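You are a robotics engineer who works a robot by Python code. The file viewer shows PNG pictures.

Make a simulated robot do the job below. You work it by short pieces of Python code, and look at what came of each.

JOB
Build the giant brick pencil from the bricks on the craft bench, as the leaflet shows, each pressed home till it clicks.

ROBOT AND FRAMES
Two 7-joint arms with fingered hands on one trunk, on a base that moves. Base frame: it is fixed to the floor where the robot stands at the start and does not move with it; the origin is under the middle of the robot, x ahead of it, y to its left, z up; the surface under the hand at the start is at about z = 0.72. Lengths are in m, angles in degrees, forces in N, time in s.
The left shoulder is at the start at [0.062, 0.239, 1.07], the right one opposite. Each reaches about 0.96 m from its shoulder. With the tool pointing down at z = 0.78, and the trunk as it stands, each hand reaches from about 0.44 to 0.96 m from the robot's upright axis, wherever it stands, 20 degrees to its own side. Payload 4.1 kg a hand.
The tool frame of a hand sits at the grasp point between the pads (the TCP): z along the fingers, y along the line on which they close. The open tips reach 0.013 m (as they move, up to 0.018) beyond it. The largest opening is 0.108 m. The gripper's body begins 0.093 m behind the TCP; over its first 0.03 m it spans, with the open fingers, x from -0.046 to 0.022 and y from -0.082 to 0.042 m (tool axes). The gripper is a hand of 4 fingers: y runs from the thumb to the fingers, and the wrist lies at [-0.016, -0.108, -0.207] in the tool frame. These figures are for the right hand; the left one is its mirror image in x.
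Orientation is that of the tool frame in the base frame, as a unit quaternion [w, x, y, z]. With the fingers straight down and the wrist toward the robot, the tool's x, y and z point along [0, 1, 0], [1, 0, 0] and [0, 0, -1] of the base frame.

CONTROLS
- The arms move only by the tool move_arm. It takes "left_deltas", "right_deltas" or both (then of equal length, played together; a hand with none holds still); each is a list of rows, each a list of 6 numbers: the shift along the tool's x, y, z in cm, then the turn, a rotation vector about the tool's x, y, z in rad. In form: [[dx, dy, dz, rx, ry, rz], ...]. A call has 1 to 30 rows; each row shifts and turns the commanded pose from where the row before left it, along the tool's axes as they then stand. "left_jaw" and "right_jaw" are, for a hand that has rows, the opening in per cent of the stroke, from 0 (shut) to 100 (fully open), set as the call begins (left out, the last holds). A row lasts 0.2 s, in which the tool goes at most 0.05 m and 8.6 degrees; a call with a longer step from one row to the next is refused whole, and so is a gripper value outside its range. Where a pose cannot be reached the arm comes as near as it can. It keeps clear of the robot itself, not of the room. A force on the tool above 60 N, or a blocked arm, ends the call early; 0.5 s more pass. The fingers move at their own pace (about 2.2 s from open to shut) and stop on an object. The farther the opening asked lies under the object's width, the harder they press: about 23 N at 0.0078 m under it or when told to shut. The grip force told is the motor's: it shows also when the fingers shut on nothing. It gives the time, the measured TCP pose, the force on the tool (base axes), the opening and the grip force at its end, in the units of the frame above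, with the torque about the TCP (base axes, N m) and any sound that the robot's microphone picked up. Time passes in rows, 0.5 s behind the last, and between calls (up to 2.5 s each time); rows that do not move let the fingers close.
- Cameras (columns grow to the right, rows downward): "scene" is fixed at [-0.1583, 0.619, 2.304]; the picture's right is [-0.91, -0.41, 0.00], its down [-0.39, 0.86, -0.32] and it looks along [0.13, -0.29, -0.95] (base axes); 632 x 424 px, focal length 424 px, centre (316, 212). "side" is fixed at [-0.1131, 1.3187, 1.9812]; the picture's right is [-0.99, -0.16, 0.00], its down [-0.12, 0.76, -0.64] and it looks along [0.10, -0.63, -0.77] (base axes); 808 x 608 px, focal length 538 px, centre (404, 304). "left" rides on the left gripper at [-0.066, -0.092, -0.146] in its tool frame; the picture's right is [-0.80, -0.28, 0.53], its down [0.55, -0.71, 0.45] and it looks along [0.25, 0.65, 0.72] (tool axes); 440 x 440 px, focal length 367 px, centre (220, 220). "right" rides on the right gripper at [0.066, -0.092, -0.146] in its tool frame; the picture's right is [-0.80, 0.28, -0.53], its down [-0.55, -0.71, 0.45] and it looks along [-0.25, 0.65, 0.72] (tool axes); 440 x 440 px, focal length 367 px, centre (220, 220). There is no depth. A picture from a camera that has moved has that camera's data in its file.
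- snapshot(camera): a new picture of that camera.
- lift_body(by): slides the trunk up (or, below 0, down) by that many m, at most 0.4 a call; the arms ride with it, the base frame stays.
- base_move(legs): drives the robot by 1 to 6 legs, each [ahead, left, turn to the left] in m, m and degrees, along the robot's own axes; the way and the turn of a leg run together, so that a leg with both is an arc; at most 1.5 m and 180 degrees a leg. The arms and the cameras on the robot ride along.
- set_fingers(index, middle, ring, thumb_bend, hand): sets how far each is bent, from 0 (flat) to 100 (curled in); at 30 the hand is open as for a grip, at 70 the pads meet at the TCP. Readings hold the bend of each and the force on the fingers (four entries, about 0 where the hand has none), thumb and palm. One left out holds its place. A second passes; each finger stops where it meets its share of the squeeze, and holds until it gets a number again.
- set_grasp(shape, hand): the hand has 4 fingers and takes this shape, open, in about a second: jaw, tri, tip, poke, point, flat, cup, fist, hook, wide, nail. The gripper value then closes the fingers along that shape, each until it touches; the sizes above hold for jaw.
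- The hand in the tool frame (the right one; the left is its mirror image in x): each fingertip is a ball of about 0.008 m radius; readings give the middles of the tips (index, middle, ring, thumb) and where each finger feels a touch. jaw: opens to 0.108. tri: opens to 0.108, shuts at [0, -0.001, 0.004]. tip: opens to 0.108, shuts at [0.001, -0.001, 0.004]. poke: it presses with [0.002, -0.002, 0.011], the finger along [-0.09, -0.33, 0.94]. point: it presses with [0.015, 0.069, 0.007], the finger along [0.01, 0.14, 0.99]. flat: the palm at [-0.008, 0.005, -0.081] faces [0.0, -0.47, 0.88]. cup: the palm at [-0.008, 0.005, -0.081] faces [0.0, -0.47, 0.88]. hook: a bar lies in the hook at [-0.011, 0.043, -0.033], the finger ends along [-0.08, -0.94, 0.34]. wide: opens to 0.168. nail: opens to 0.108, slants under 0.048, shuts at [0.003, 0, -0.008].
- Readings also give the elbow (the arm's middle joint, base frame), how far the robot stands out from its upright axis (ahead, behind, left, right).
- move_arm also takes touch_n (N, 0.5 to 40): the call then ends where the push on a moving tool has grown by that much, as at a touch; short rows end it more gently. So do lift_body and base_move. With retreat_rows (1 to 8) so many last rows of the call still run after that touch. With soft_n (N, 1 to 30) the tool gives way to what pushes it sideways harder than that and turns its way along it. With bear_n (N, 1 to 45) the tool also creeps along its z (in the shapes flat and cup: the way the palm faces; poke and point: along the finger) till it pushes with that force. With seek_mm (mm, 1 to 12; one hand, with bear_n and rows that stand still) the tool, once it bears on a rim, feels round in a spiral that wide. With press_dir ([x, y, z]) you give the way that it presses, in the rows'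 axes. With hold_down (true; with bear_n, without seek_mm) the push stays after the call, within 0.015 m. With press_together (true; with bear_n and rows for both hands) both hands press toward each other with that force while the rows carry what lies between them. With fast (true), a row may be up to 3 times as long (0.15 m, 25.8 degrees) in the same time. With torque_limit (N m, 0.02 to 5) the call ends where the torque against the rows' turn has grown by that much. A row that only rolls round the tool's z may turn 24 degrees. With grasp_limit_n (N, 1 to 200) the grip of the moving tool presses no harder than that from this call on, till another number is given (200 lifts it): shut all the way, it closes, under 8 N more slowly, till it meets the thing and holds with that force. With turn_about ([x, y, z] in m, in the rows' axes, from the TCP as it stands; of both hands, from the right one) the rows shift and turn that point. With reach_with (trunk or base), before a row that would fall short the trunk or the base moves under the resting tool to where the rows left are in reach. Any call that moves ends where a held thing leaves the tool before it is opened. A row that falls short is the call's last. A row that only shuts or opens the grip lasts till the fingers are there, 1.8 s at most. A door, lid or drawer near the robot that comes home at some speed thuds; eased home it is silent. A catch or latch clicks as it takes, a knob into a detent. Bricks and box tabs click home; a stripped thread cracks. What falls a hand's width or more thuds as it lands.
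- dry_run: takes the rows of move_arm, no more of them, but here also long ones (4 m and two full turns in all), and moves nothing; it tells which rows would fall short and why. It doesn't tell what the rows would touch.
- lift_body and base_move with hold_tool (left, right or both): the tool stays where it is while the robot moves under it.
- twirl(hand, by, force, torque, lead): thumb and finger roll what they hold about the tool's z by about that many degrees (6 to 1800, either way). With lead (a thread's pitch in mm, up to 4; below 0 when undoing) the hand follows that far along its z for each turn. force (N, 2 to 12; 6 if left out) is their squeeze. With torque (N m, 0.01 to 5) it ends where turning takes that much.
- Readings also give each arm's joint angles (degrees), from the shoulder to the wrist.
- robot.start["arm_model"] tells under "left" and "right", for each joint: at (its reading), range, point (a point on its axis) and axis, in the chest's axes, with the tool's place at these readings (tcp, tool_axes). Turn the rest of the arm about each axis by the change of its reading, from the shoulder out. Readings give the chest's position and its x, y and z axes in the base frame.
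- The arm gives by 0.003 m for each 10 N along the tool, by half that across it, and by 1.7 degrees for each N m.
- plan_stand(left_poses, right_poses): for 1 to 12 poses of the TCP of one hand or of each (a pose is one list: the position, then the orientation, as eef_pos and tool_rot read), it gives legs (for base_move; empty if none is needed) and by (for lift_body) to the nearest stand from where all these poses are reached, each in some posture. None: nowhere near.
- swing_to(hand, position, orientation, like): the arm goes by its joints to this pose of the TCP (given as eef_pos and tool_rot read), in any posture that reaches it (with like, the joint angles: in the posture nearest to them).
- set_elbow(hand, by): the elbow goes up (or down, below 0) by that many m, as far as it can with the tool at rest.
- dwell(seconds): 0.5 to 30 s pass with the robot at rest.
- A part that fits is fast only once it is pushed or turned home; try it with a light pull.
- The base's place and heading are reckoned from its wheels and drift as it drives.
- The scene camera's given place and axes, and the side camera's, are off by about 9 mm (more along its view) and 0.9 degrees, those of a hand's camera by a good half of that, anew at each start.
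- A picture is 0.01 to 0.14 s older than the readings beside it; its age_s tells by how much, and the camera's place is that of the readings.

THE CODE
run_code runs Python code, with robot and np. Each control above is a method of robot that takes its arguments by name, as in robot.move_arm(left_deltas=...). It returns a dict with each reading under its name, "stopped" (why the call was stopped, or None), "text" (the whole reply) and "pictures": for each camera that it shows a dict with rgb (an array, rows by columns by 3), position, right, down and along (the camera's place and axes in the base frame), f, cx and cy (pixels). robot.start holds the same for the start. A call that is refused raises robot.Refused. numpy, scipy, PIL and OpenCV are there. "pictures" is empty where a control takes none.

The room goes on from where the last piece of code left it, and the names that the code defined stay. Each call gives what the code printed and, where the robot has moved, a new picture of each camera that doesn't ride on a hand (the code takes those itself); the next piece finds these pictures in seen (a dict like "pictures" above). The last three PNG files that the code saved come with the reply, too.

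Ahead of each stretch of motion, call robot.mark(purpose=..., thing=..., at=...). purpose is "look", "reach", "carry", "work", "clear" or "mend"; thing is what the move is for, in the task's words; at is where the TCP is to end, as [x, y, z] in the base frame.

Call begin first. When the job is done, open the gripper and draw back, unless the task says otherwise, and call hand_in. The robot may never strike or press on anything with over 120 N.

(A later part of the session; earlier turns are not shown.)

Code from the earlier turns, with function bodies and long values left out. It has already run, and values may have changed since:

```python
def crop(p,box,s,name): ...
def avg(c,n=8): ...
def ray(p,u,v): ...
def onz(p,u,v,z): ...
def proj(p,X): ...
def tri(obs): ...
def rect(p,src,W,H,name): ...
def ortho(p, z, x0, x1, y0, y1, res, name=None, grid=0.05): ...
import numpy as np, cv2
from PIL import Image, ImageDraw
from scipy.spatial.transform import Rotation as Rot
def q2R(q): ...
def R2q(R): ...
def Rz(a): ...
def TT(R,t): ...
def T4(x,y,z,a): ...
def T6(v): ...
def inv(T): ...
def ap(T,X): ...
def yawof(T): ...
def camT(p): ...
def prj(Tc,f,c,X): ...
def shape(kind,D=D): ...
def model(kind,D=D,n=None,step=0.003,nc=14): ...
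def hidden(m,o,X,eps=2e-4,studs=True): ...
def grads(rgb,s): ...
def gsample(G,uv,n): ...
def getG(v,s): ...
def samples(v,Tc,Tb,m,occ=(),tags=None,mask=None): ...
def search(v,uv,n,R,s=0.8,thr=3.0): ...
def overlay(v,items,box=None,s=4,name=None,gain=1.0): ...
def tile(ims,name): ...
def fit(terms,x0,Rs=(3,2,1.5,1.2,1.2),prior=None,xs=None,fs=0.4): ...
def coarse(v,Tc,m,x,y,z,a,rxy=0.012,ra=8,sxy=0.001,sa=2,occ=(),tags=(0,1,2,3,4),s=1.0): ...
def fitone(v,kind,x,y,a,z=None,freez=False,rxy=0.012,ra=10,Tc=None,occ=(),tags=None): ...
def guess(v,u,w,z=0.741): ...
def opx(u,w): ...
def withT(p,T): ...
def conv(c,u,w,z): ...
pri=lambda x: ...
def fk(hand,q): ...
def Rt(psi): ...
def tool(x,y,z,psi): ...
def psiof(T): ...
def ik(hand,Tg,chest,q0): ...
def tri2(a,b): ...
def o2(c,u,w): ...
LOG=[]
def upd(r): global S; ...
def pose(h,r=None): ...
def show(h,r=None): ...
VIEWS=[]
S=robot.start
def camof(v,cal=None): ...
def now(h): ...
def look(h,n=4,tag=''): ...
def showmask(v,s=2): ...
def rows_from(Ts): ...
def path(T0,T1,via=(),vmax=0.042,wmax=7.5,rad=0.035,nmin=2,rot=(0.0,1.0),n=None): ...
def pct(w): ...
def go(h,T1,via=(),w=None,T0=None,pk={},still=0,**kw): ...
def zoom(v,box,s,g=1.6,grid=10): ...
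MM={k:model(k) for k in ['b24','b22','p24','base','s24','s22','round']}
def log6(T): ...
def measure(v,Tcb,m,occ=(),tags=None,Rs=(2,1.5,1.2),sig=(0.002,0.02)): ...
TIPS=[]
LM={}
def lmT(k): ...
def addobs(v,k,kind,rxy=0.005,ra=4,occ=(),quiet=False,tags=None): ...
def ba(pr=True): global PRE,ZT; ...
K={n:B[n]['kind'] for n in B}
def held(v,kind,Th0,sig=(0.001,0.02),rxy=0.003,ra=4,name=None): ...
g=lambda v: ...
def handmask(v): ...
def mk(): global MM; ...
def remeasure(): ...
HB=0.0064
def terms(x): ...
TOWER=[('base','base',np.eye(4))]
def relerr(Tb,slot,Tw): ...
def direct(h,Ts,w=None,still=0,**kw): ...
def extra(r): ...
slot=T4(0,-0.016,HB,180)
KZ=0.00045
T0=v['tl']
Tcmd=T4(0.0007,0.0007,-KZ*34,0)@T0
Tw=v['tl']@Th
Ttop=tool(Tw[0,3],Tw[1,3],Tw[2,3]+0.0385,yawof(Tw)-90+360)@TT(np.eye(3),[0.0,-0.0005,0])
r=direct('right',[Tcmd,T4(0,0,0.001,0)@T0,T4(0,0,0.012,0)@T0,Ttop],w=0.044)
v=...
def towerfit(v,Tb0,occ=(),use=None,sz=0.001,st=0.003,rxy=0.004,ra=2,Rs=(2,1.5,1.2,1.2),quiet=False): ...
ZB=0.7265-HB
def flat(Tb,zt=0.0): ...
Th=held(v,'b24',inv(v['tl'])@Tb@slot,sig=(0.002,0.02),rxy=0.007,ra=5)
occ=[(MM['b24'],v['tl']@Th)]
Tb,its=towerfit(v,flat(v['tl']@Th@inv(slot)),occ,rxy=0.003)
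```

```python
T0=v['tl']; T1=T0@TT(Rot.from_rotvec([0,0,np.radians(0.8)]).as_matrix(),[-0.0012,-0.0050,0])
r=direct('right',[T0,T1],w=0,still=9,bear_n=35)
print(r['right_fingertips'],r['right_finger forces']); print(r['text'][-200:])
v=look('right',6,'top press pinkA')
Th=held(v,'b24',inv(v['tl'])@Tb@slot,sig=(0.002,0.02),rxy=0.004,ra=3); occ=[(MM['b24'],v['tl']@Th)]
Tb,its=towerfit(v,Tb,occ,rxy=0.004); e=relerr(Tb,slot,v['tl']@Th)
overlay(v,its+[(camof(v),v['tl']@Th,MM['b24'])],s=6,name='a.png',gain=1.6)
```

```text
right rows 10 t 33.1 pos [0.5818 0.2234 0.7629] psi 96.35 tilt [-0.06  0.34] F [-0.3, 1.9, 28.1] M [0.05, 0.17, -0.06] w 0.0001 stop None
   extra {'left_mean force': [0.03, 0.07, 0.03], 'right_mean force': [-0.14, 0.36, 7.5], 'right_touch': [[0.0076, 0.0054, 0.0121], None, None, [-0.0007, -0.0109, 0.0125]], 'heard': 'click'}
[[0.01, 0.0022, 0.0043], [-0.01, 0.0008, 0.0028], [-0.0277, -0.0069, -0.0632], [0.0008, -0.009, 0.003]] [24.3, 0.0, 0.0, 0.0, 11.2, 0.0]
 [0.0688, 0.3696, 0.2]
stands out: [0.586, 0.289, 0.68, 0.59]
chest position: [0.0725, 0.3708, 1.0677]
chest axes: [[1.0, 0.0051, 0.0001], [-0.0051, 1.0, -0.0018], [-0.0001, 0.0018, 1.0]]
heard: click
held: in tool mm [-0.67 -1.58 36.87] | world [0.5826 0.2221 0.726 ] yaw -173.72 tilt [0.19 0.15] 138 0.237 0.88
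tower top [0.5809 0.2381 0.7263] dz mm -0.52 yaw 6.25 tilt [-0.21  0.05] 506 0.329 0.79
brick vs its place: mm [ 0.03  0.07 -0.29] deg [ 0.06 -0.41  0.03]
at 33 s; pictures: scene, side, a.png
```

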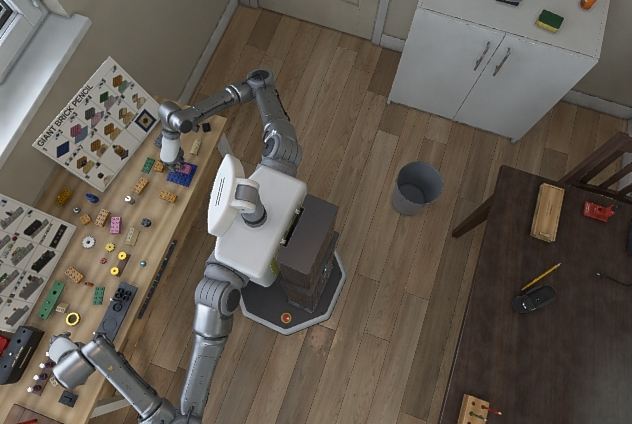

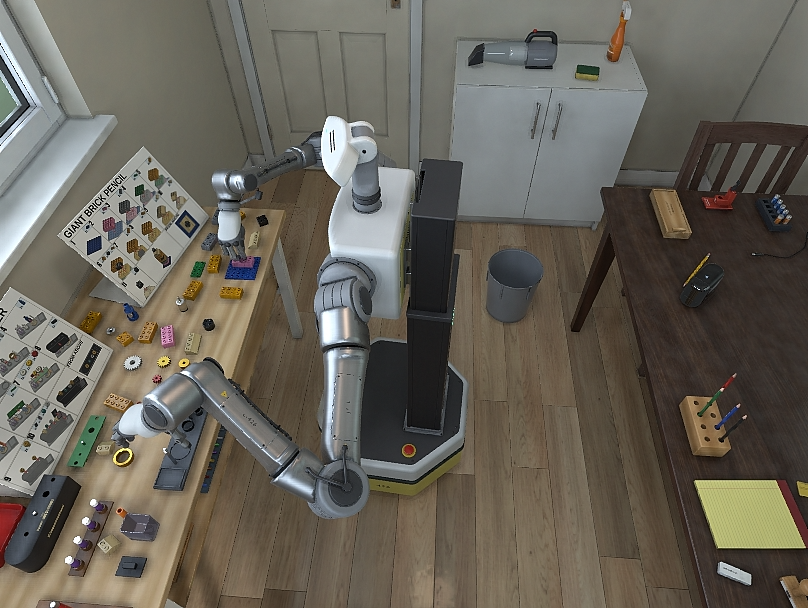

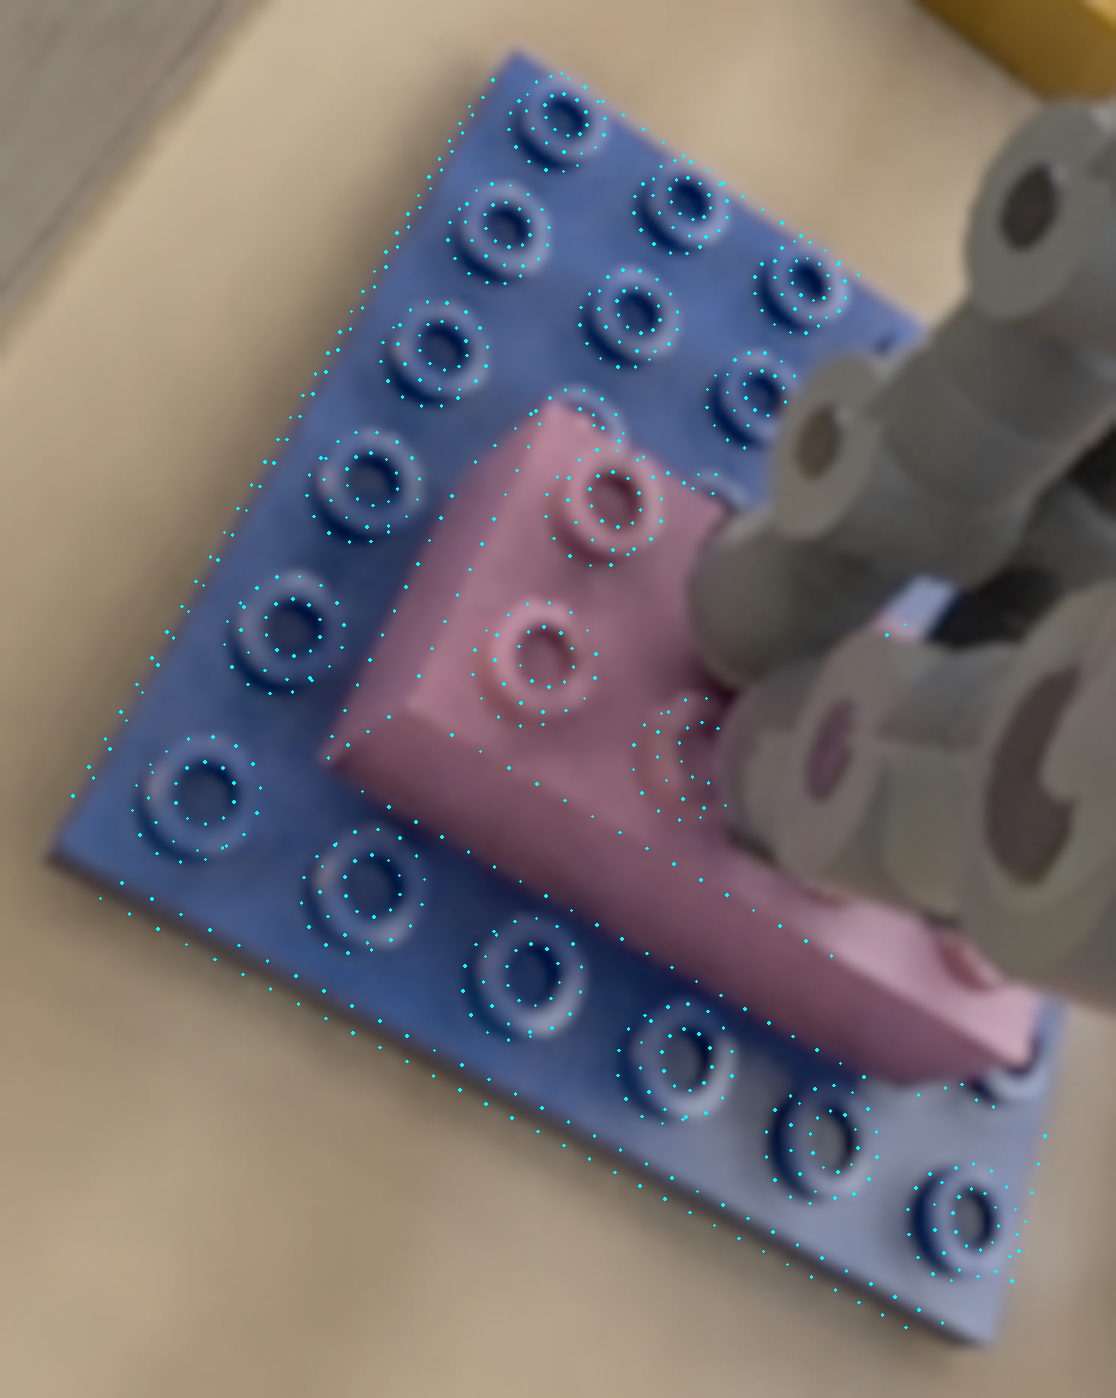

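```python
TOWER.append(('pinkA','b24',slot.copy())); TB=flat(Tb)
def cmdpose(h):
    T=now(h); F=np.array(S[h+'_ft_force'])
    if np.linalg.norm(F)>4: T=T4(-F[0]*0.00017,-F[1]*0.00017,-KZ*F[2],0)@T
    return T
def both(L=None,R=None,**kw):
    """each: dict(T,via,w,pk)"""
    spec={h:s for h,s in(('left',L),('right',R)) if s}; T0={h:cmdpose(h) for h in spec}
    n=max(len(path(T0[h],s['T'],s.get('via',()),**s.get('pk',{})))-1 for h,s in spec.items()); a={}
    for h,s in spec.items():
        a[h+'_deltas']=rows_from(path(T0[h],s['T'],s.get('via',()),n=n,**s.get('pk',{})))
        if s.get('w') is not None: a[h+'_jaw']=pct(s['w'])
    if kw.pop('dry',False):
        print(robot.dry_run(**{k:v for k,v in a.items() if 'deltas' in k})['text']); return
    r=upd(robot.move_arm(**a,**kw))
    for h,s in spec.items():
        T=now(h); print(f'{h} rows {n} t {r["time_s"]} pos',T[:3,3].round(4),'err mm',((T[:3,3]-s['T'][:3,3])*1000).round(1),'psi',round(psiof(T),2),'tilt',np.degrees(T[:2,2]).round(2),'F',r[h+'_ft_force'],'w',r[h+'_gripper_width'],'q',np.round(r[h+'_joint angles']))
    print('stop',r['stopped']); extra(r); return r
robot.mark(purpose='reach',thing='second pink brick',at=[0.70,0.537,0.78])
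r=upd(robot.set_grasp(shape='tri',hand='left'))
Tr=now('right'); qg=LM['greyB']; qp=LM['pinkB']
R_=dict(T=tool(qg[0],qg[1],0.78,qg[3]),via=[Tr[:3,3]+[0,0,0.035],[qg[0]-0.01,qg[1]+0.01,0.80]],w=0.076)
L_=dict(T=tool(qp[0],qp[1],0.78,qp[3]-180),via=[[0.68,0.57,0.87]],w=0.076,pk=dict(rad=0.08))
both(L_,R_,dry=True)
r=both(L_,R_)
print(r['left_fingertips'],r['right_fingertips'])
vl=look('left',6,'hover pinkB'); vr=look('right',6,'hover greyB'); tile([showmask(vl),showmask(vr)],'a.png')
```

```text
every row is in reach
left fingertips at the last pose, as now bent (base frame): [[0.716, 0.476, 0.775], [0.734, 0.485, 0.775], [0.716, 0.555, 0.833], [0.674, 0.592, 0.777]]
right fingertips at the last pose, as now bent (base frame): [[0.73, 0.021, 0.775], [0.748, 0.02, 0.777], [0.766, 0.015, 0.845], [0.738, 0.013, 0.776]]
left rows 14 t 38.0 pos [0.6999 0.5346 0.7784] err mm [ 1.4 -1.2 -1.6] psi -62.25 tilt [-0.14  0.  ] F [0.3, -1.0, -1.1] w 0.0769 q [ 44.  49. -39. 111.  72. -69.  -6.]
right rows 14 t 38.0 pos [0.7393 0.0205 0.7777] err mm [-0.7 -1.4 -2.3] psi 92.01 tilt [-0.25 -0.16] F [0.6, -0.3, 0.7] w 0.075 q [ 51.  56. -35.  77. 104. -87. -68.]
stop None
[[-0.0088, 0.0461, 0.0044], [0.0104, 0.0443, 0.0032], [0.0273, -0.0075, -0.0598], [0.0053, -0.046, 0.0034]] [[0.009, 0.0459, 0.0044], [-0.0104, 0.0462, 0.0039], [-0.0267, -0.008, -0.0597], [-0.0056, -0.046, 0.0026]]
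at 38 s; pictures: scene, side, a.png
```

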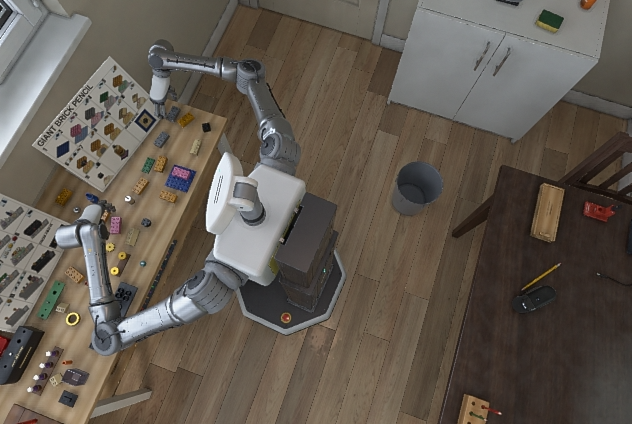

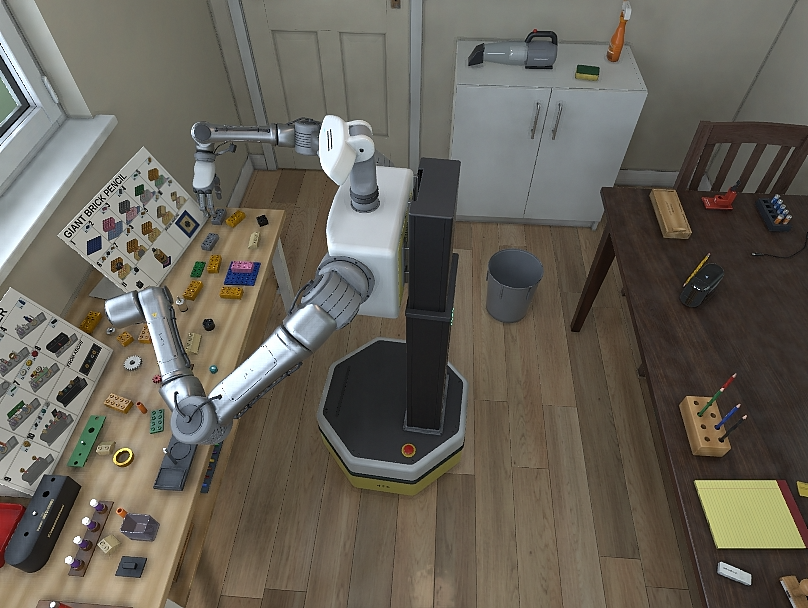

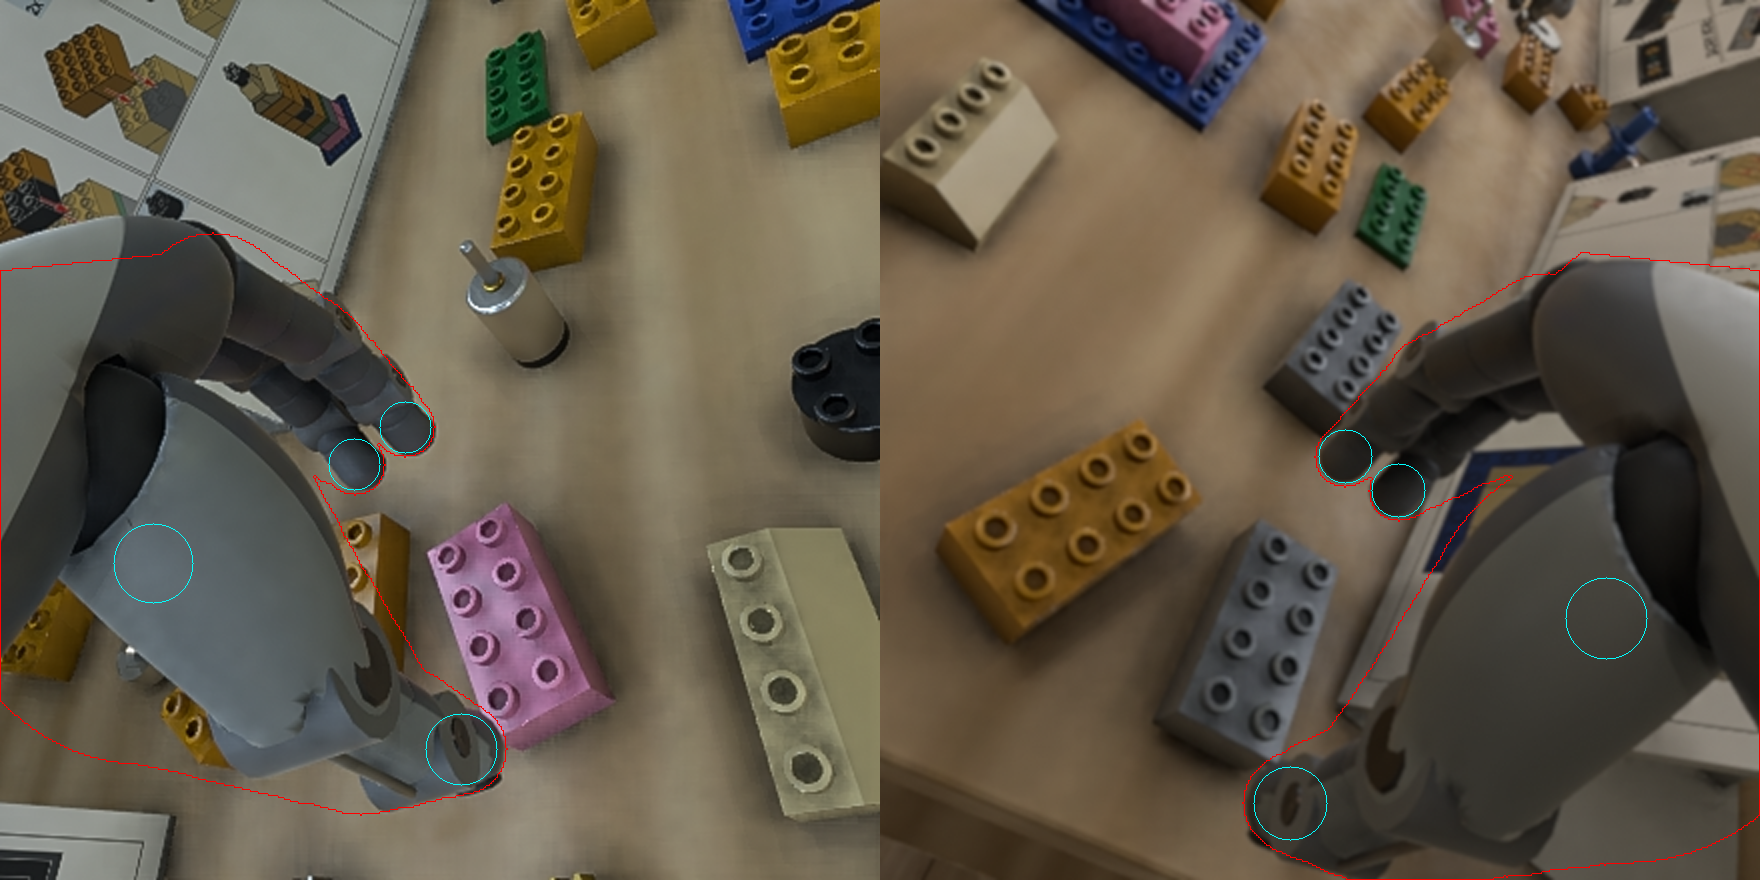

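```python
for n in ['pinkB','T2','Y3','Y4','greenA','round']: addobs(vl,n,K[n],rxy=0.005,ra=3,occ=[(MM['b24'],lmT('Y3'))] if n=='greenA' else ())
for n in ['greyB','Y1','T1','greyA2','Y2','greenA']: addobs(vr,n,K[n],rxy=0.004,ra=3)
ba()
for n in ['pinkB','greyB','greyA2','greenA','Y2','Y3']: print(n,LM[n].round(4))
for v_,n in [(vl,'pinkB'),(vl,'T2'),(vl,'Y3'),(vr,'greyB'),(vr,'Y1')]:
    print(n,end=' '); held(v_,K[n],inv(v_['tl'])@lmT(n),sig=(0.003,0.003),rxy=0.002,ra=1)
im=Image.fromarray((255*(vl['rgb']/255.)**(1/1.5)).astype(np.uint8)).crop((0,0,200,140)).resize((1600,1120),Image.LANCZOS).rotate(-62,expand=True,resample=Image.BICUBIC); im.save('a.png')
tile([zoom(vl,(150,190,230,260),9),zoom(vr,(210,200,290,270),9)],'b.png')
```

```text
18 pinkB [  0.6968   0.536    0.7184 117.2793] n 320 0.262 0.83
18 T2 [  0.6153   0.5484   0.7184 -78.1282] n 180 0.243 0.81
18 Y3 [ 0.696   0.3579  0.7184 84.6571] n 329 0.21 0.93
18 Y4 [0.5745 0.3497 0.7184 4.016 ] n 175 0.244 0.91
18 greenA [ 0.7197  0.2666  0.7184 96.2542] n 313 0.283 0.8
18 round [ 0.5967  0.4776  0.7184 15.4564] n 91 0.296 0.83
19 greyB [7.40500e-01 2.46000e-02 7.18400e-01 9.26166e+01] n 316 0.225 0.91
19 Y1 [6.79000e-01 2.59000e-02 7.18400e-01 6.84788e+01] n 307 0.325 0.83
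19 T1 [ 0.582   0.1201  0.7184 99.4635] n 205 0.302 0.78
19 greyA2 [ 0.7252  0.1482  0.7184 84.7199] n 292 0.366 0.73
19 Y2 [ 0.674   0.237   0.7184 99.8072] n 241 0.39 0.7
19 greenA [ 0.7204  0.26    0.7184 95.383 ] n 218 0.377 0.66
left mm [ -3.34 -10.65  -0.89] +- [0.56 0.73 0.67] deg [ 0.03 -0.54  0.3 ] +- [0.07 0.07 0.13]
right mm [ 4.75  0.56 -1.08] +- [0.3  0.37 0.5 ] deg [ 0.14 -0.39 -0.15] +- [0.06 0.06 0.12]
ZT 0.7188 +- 0.0005 pre [ 0.0012 -0.0031  0.2632]
large: [((1, 'Y1'), 4.2), ((1, 'greyB'), 4.1), ((1, 'blk'), 5.7), ((1, 'T1'), 4.3), ((4, 'Y2'), 3.5), ((4, 'T1'), 3.9), ((8, 'base'), 4.4), ((8, 'Y4'), 4.7), ((8, 'T2'), 3.7), ((19, 'T1'), 7.8), ((19, 'Y2'), 29.4), ((19, 'greenA'), 32.2)]
pinkB [  0.6971   0.5362   0.     117.424 ]
greyB [7.40300e-01 2.31000e-02 0.00000e+00 9.27495e+01]
greyA2 [ 0.7245  0.1465  0.     84.8041]
greenA [ 0.7199  0.2662  0.     95.9876]
Y2 [  0.6719   0.2418   0.     100.614 ]
Y3 [ 0.6962  0.3576  0.     84.6886]
pinkB held: in tool mm [-1.89 -2.86 60.1 ] | world [0.6968 0.5362 0.7183] yaw 117.4 tilt [-0.05  0.08] 318 0.288 0.82
T2 held: in tool mm [-68.72 -52.    60.  ] | world [0.6147 0.5486 0.7186] yaw -78.02 tilt [-0.01  0.04] 176 0.253 0.8
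Y3 held: in tool mm [-85.72 154.06  59.3 ] | world [0.6956 0.3583 0.7191] yaw 84.68 tilt [-0.02  0.06] 329 0.204 0.92
greyB held: in tool mm [-1.43  3.89 58.95] | world [0.7403 0.0243 0.7187] yaw 92.79 tilt [ 0.01 -0.06] 315 0.228 0.9
Y1 held: in tool mm [60.14  6.96 59.  ] | world [0.6787 0.0252 0.7189] yaw 68.64 tilt [ 0.06 -0.02] 318 0.361 0.78
at 38 s; pictures: a.png, b.png
```

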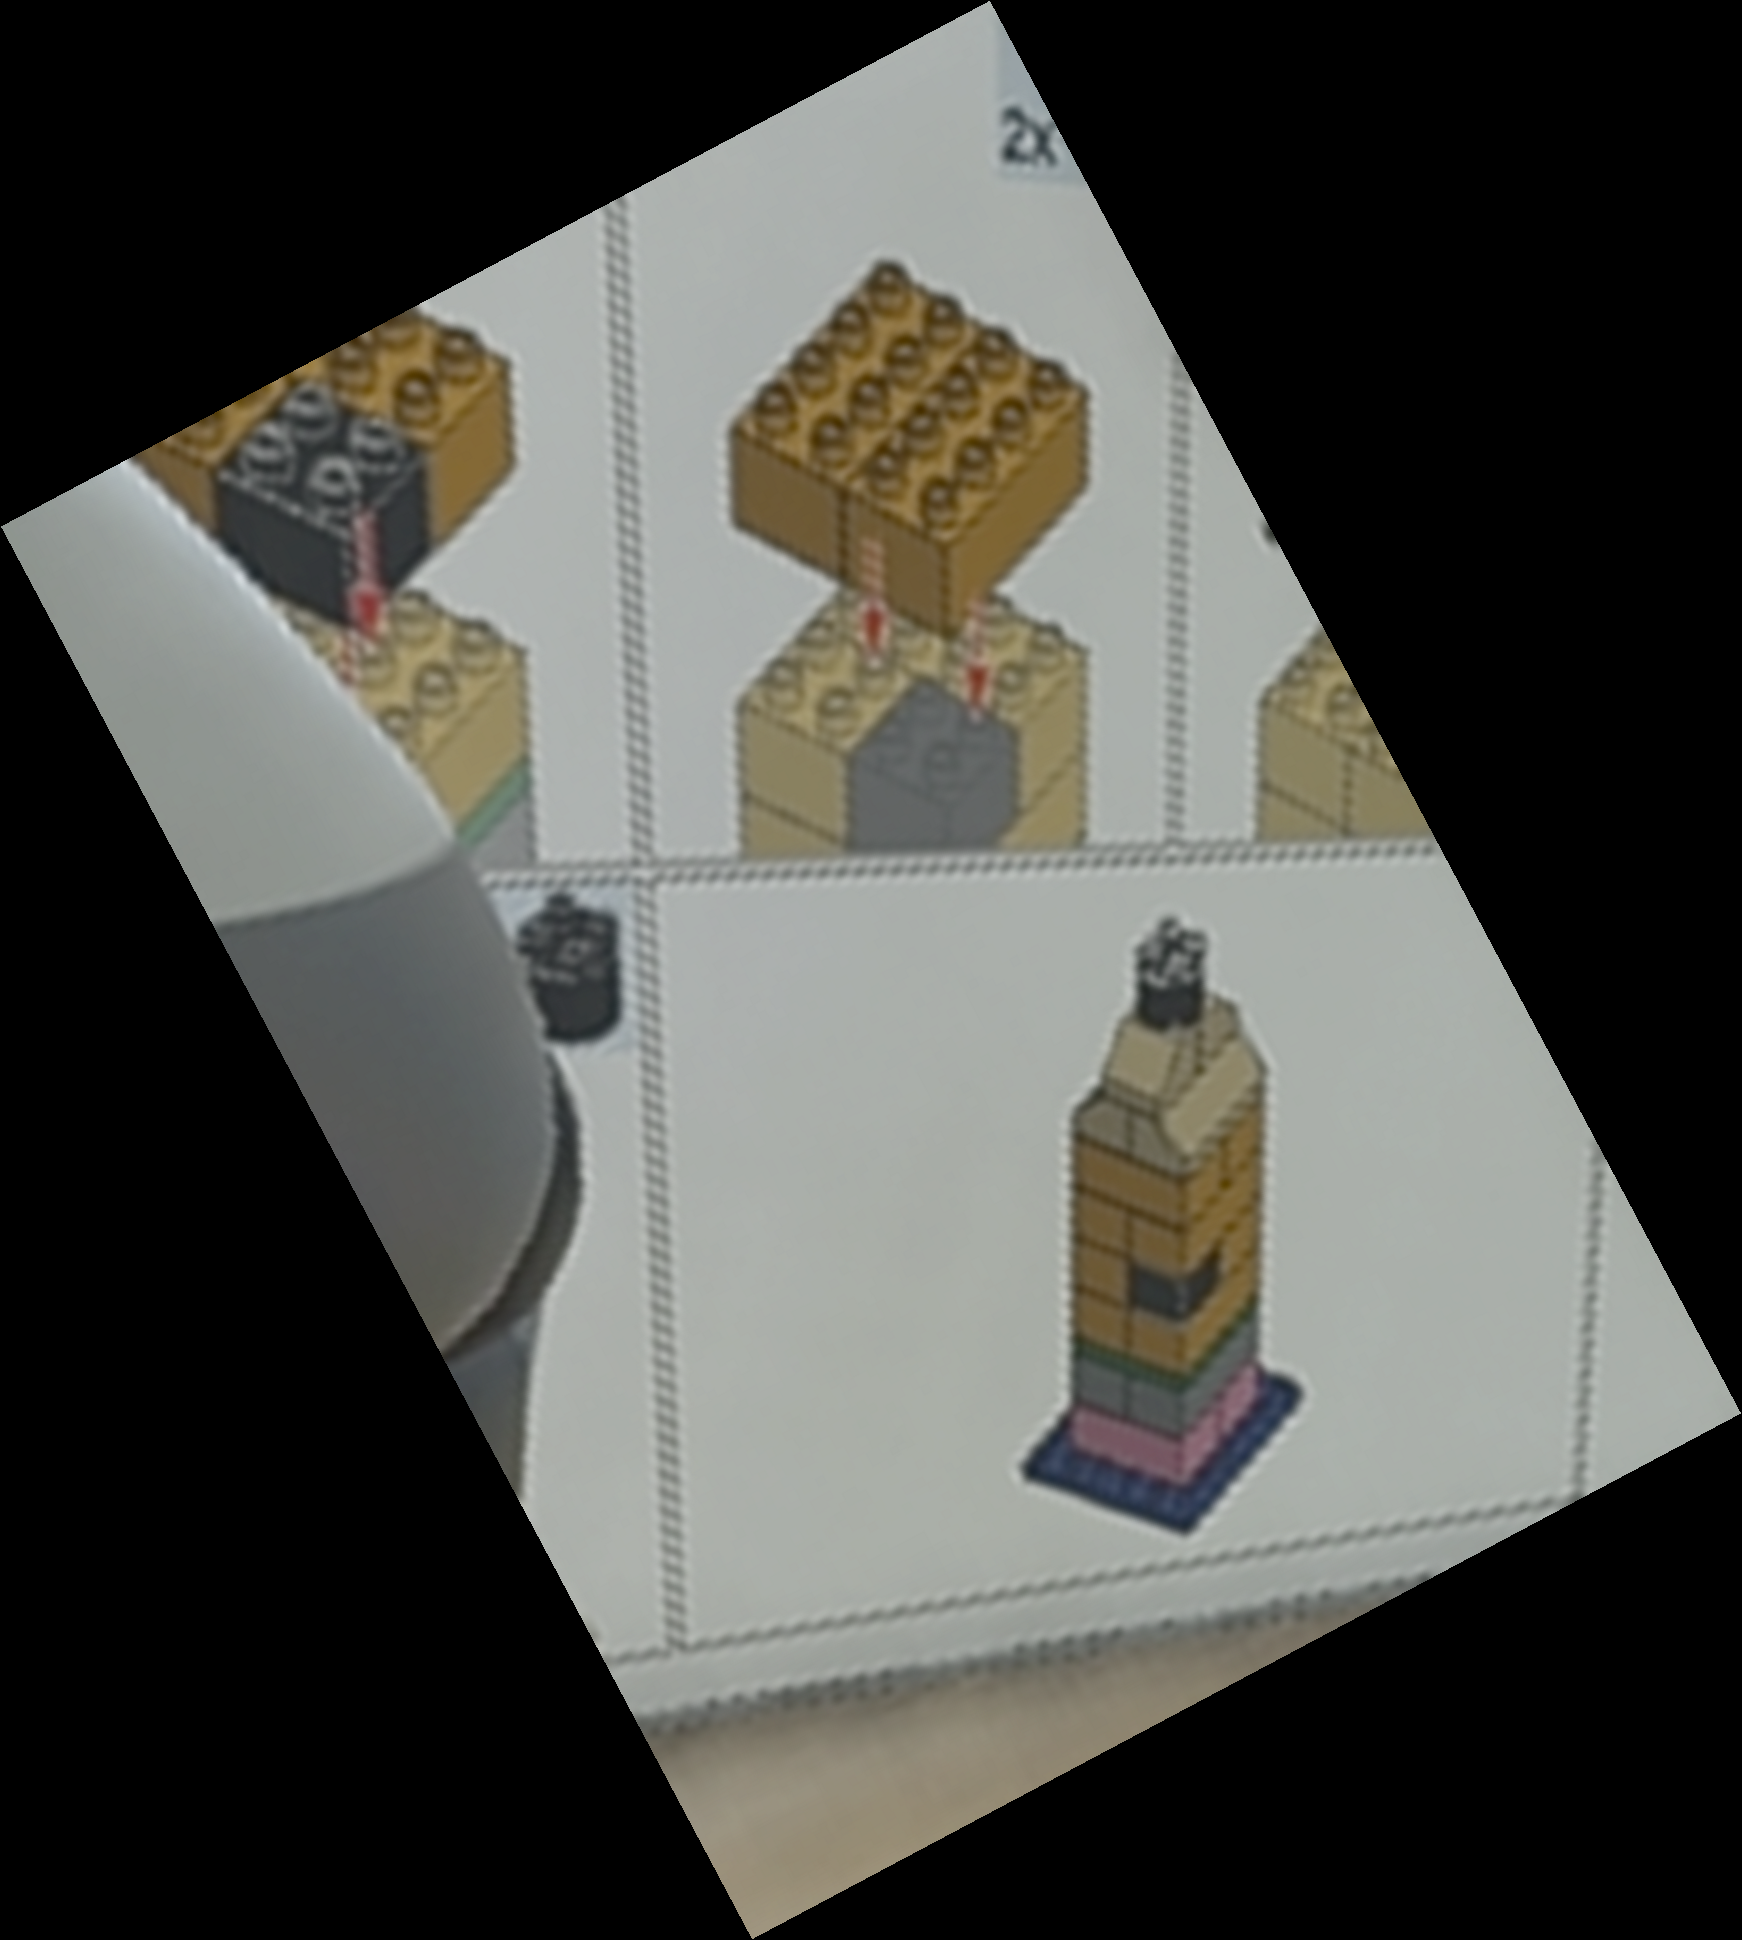

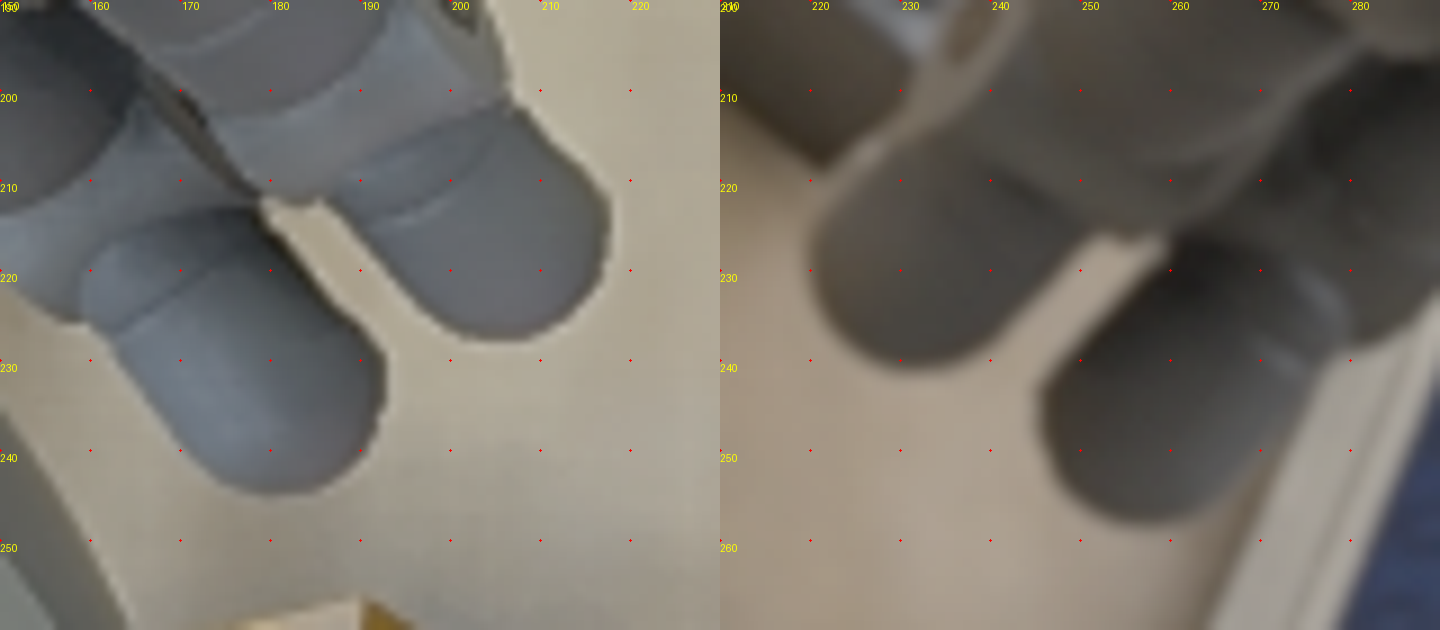

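```python
TIPS+= [(18,0,205.3,215.2,1),(18,1,180.3,232.5,1),(19,0,232.5,228.8,1),(19,1,258,245.8,1)]
for n in ['Y2','greenA']: addobs(vr,n,K[n],rxy=0.009,ra=2)
ba()
lib8=r'''
ZP=0.7192
def gripT(h,rel,zg,dx=-0.002,dy=0.0):
    """brick in the tool frame; rel = brick yaw minus tool psi"""
    return inv(tool(0,0,0,0))@T4(0,0,0,0)@T4(dy,dx if h=='right' else -dx,-zg,rel)
def locate(v,n,rxy=0.005,ra=4,sz=0.0008):
    q=LM[n]; T=held(v,K[n],inv(v['tl'])@T4(q[0],q[1],ZP,q[3]),sig=(sz,0.002),rxy=rxy,ra=ra); Tw=v['tl']@T
    return T4(Tw[0,3],Tw[1,3],Tw[2,3],yawof(Tw))
def pick(h,v,Tw,G,thing,close=True,touch=None):
    Tg=Tw@inv(G); robot.mark(purpose='reach',thing=thing,at=list(Tg[:3,3]))
    dz=v['tl'][2,3]-Tg[2,3]
    Ts=path(v['tl'],Tg,via=[Tg[:3,3]+[0,0,dz*0.7]],rad=0.008,n=4,rot=(0,0.35))
    r=direct(h,Ts,**({'touch_n':touch} if touch else {}))
    if r['stopped'] or not close: return None
    return shut(h)
def shut(h,**kw):
    r=upd(robot.move_arm(**{h+'_deltas':[[0]*6],h+'_jaw':0},**kw))
    print('shut: w',r[h+'_gripper_width'],'forces',r[h+'_finger forces'],'F',r[h+'_ft_force'],'touch',r.get(h+'_touch'),r['stopped'])
    return look(h,4,'grip')
def hoverpose(Tb,slot,Th,up=0.010):
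    Tg=Tb@slot@T4(0,0,up,0)@inv(Th); return Tg
def check(v,kind,Th,Tb,slot,use=None,sig=(0.0008,0.015),rxy=0.002,ra=2,trxy=0.004,tra=2,name='a.png',gain=1.5):
    Th=held(v,kind,Th,sig=sig,rxy=rxy,ra=ra); occ=[(MM[kind],v['tl']@Th)]
    Tb,its=towerfit(v,Tb,occ,use=use,rxy=trxy,ra=tra); e=relerr(Tb,slot,v['tl']@Th)
    if name: overlay(v,its+[(camof(v),v['tl']@Th,MM[kind])],s=None,name=name,gain=gain)
    return Th,Tb,e
'''
open('lib8.py','w').write(lib8); exec(lib8)
Tw=locate(vl,'pinkB'); G=gripT('left',180,0.0205); print(G.round(4))
v=pick('left',vl,Tw,G,'second pink brick')
Th=held(v,'b24',G,sig=(0.0008,0.01),rxy=0.004,ra=7)
overlay(v,[(camof(v),v['tl']@Th,MM['b24'])],box=(100,180,340,440),s=4,name='a.png',gain=1.3)
```

```text
19 Y2 [ 0.6731  0.2367  0.7188 99.9461] n 239 0.382 0.69
19 greenA [ 0.7195  0.2599  0.7188 95.5278] n 219 0.387 0.68
left mm [ -2.84 -10.24  -1.32] +- [0.47 0.67 0.65] deg [ 0.03 -0.54  0.38] +- [0.07 0.07 0.12]
right mm [ 4.76  0.53 -1.41] +- [0.28 0.37 0.47] deg [ 0.14 -0.39 -0.1 ] +- [0.06 0.06 0.11]
ZT 0.7192 +- 0.0005 pre [ 0.0013 -0.0031  0.2624]
large: [((1, 'Y1'), 4.2), ((1, 'greyB'), 4.2), ((1, 'blk'), 5.7), ((1, 'T1'), 4.3), ((4, 'Y2'), 3.5), ((4, 'T1'), 3.9), ((8, 'base'), 4.4), ((8, 'Y4'), 4.5), ((8, 'T2'), 3.9), ((19, 'T1'), 7.9), ((19, 'Y2'), 29.4), ((19, 'greenA'), 32.3)]
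held: in tool mm [-1.46 -2.54 59.51] | world [0.6973 0.5362 0.7189] yaw 117.35 tilt [-0.02  0.03] 317 0.293 0.83
[[ 0.     -1.      0.      0.002 ]
 [-1.     -0.      0.      0.    ]
 [ 0.      0.     -1.      0.0205]
 [ 0.      0.      0.      1.    ]]
left rows 4 t 39.3 pos [0.6945 0.5358 0.7389] psi -62.76 tilt [-0.34  0.09] F [0.4, 0.0, -0.5] M [-0.01, 0.0, -0.01] w 0.0769 stop None
shut: w 0.0555 forces [10.9, 10.8, 0.0, 0.1, 21.7, 0.0] F [-0.2, 0.3, -0.5] touch [[-0.0083, 0.03, 0.0038], [0.0094, 0.0313, 0.0037], None, [0.0044, -0.0327, 0.0034]] None
held: in tool mm [ 4.67 -0.91 20.42] | world [0.6963 0.5379 0.72  ] yaw 116.73 tilt [-0.42  0.17] 204 0.296 0.78
at 41 s; pictures: scene, side, a.png
```

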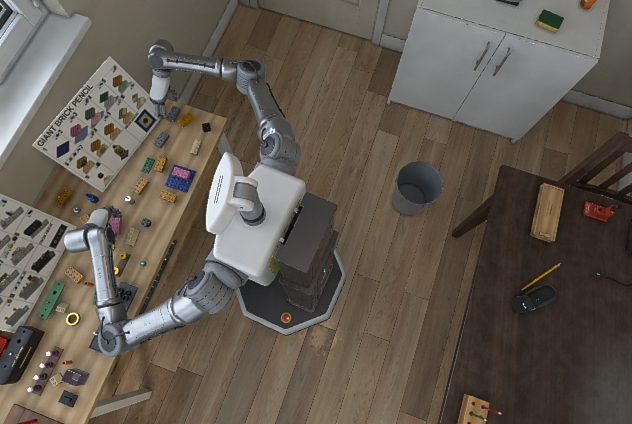

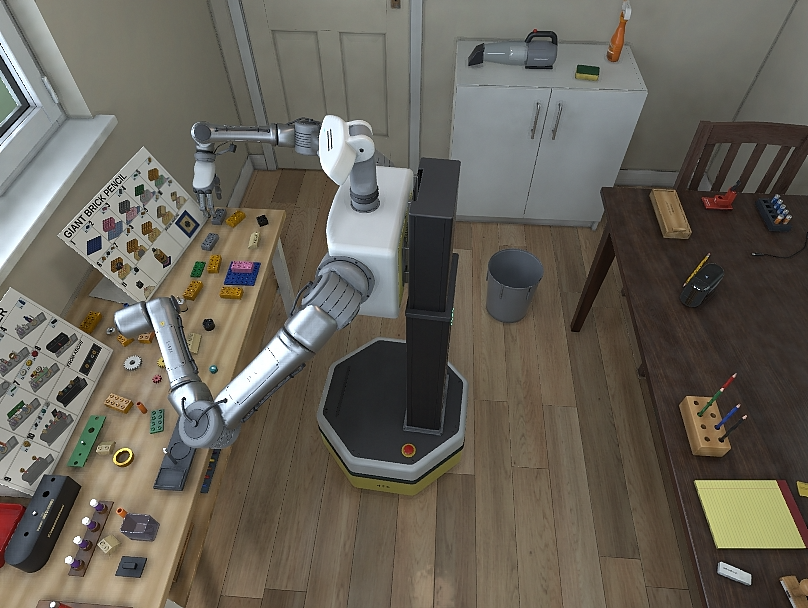

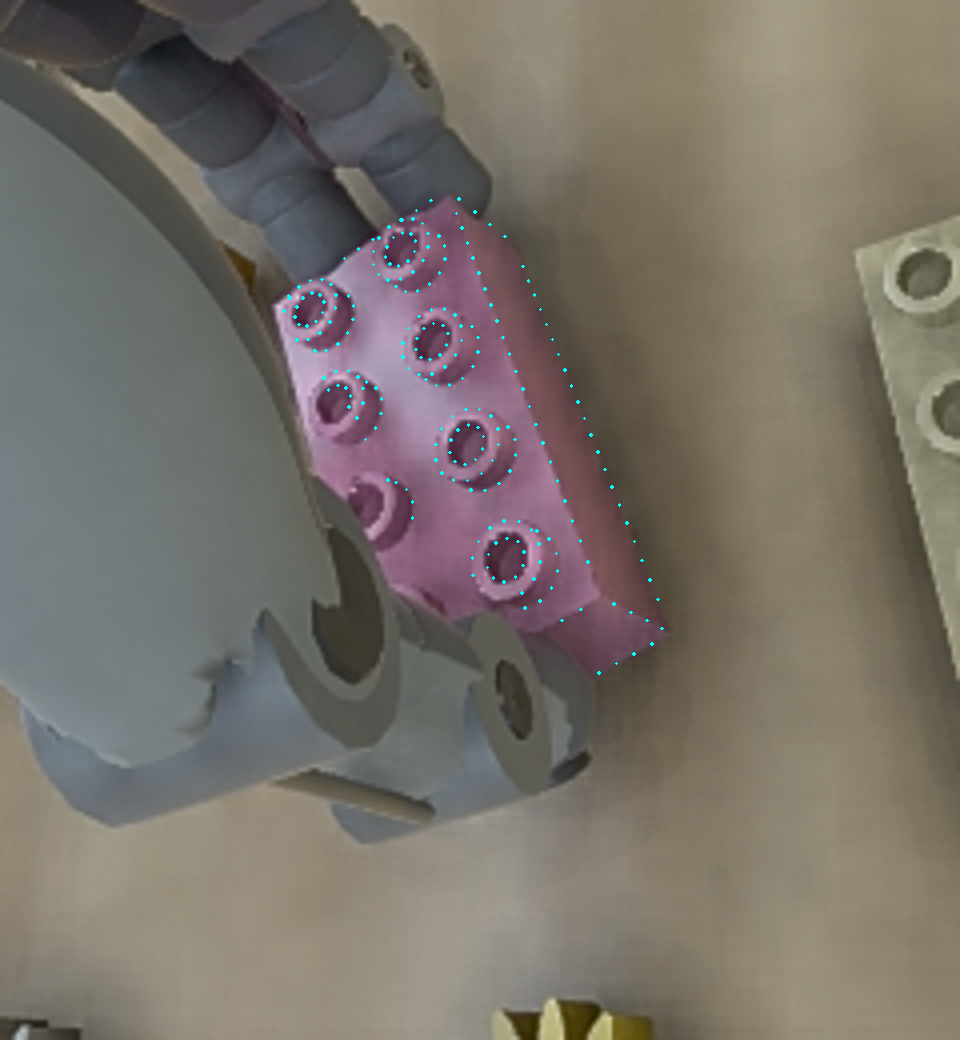

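```python
slot=T4(0,0.016,HB,180)
Tg=TB@T4(0,0.005,0.011,0)@slot@inv(Th); Tg=tool(*Tg[:3,3],psiof(Tg)); print(Tg[:3,3],psiof(Tg))
robot.mark(purpose='carry',thing='second pink brick',at=list(Tg[:3,3]))
T0=now('left')
r=both(L=dict(T=Tg,via=[[T0[0,3]-0.005,T0[1,3]-0.005,0.825],[0.60,0.32,0.815],Tg[:3,3]+[0,0.004,0.03]],pk=dict(rot=(0.1,0.85),rad=0.04)))
print(r['left_fingertips'],r['left_touch'])
v=look('left',6,'hover place pinkB')
Th,Tb,e=check(v,'b24',Th,TB,slot,rxy=0.003,ra=3)
```

```text
[0.58021431 0.25458601 0.75794272] 6.684582111444058
left rows 14 t 44.1 pos [0.5802 0.2546 0.7677] err mm [ 0.  -0.   9.8] psi 6.9 tilt [0.24 0.05] F [-0.1, 5.1, 18.7] w 0.0546 q [  69.   14.  -81.  115.   34. -109.  113.]
stop None
   extra {'left_touch': [[-0.0099, 0.0315, 0.0039], [0.009, 0.0307, 0.0039], None, [0.0041, -0.0328, 0.0021]]}
[[-0.0101, 0.0352, 0.0042], [0.0091, 0.0358, 0.0044], [0.0279, -0.0046, -0.0711], [0.0041, -0.0379, 0.0026]] [[-0.0099, 0.0315, 0.0039], [0.009, 0.0307, 0.0039], None, [0.0041, -0.0328, 0.0021]]
held: in tool mm [ 4.87 -0.3  19.9 ] | world [0.5794 0.2594 0.7478] yaw -174.22 tilt [-0.52  0.07] 200 0.266 0.85
tower top [0.5789 0.2423 0.7455] dz mm -0.21 yaw 5.84 tilt [0.02 0.02] 296 0.435 0.66
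brick vs its place: mm [-2.22 -0.98 21.54] deg [ 0.11  0.53 -0.05]
at 44 s; pictures: scene, side, a.png
```

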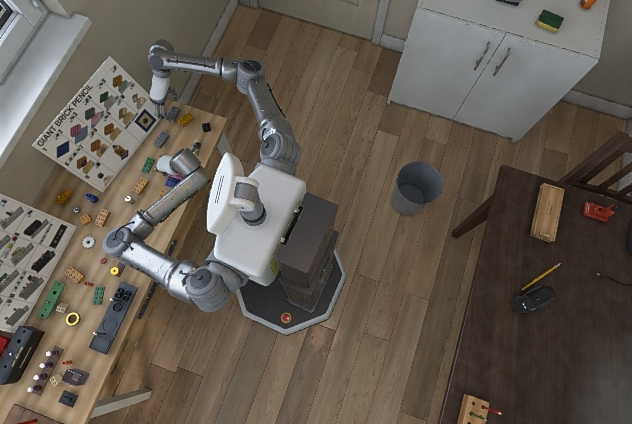

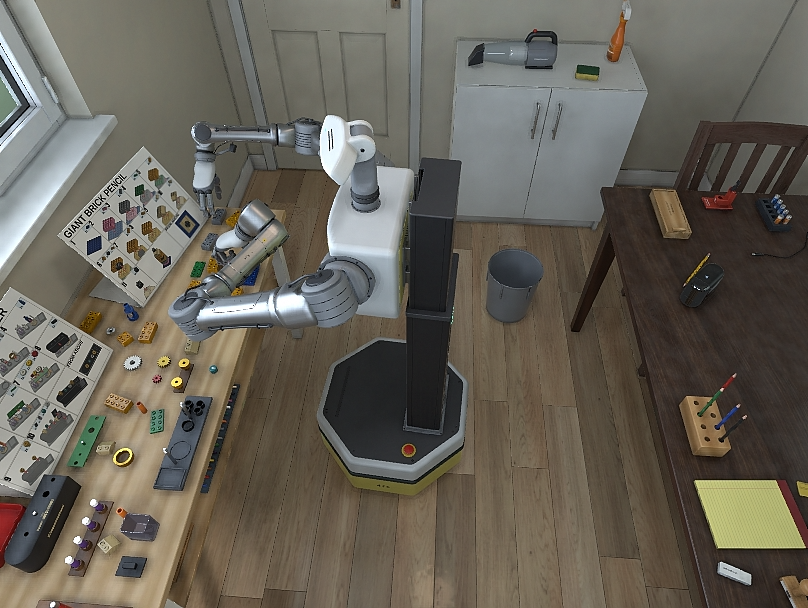

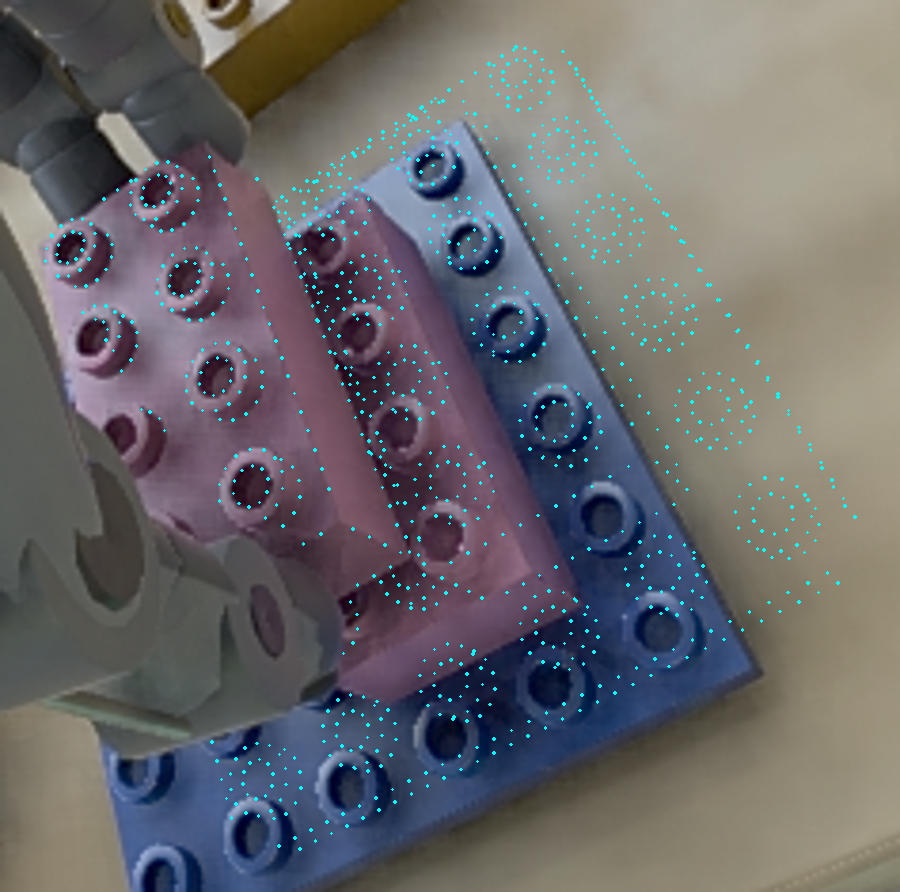

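```python
occ=[(MM['b24'],v['tl']@Th)]
Tb,its=towerfit(v,T4(-0.006,0.018,0,0)@TB,occ,rxy=0.008,ra=5); e=relerr(Tb,slot,v['tl']@Th)
overlay(v,its+[(camof(v),v['tl']@Th,MM['b24'])],s=None,name='a.png',gain=1.5)
Tb2,its=towerfit(VIEWS[19],flat(Tb),(),rxy=0.008,ra=4)
overlay(VIEWS[19],its,s=None,name='b.png',gain=1.5)
```

```text
tower top [0.571  0.2615 0.7446] dz mm -1.06 yaw 5.97 tilt [-0.07  0.02] 609 0.333 0.79
brick vs its place: mm [-8.14 18.99 22.37] deg [ 0.1   0.44 -0.19]
tower top [0.5738 0.2616 0.7457] dz mm 0.0 yaw 5.74 tilt [-0.01 -0.04] 418 0.421 0.7
at 44 s; pictures: a.png, b.png
```

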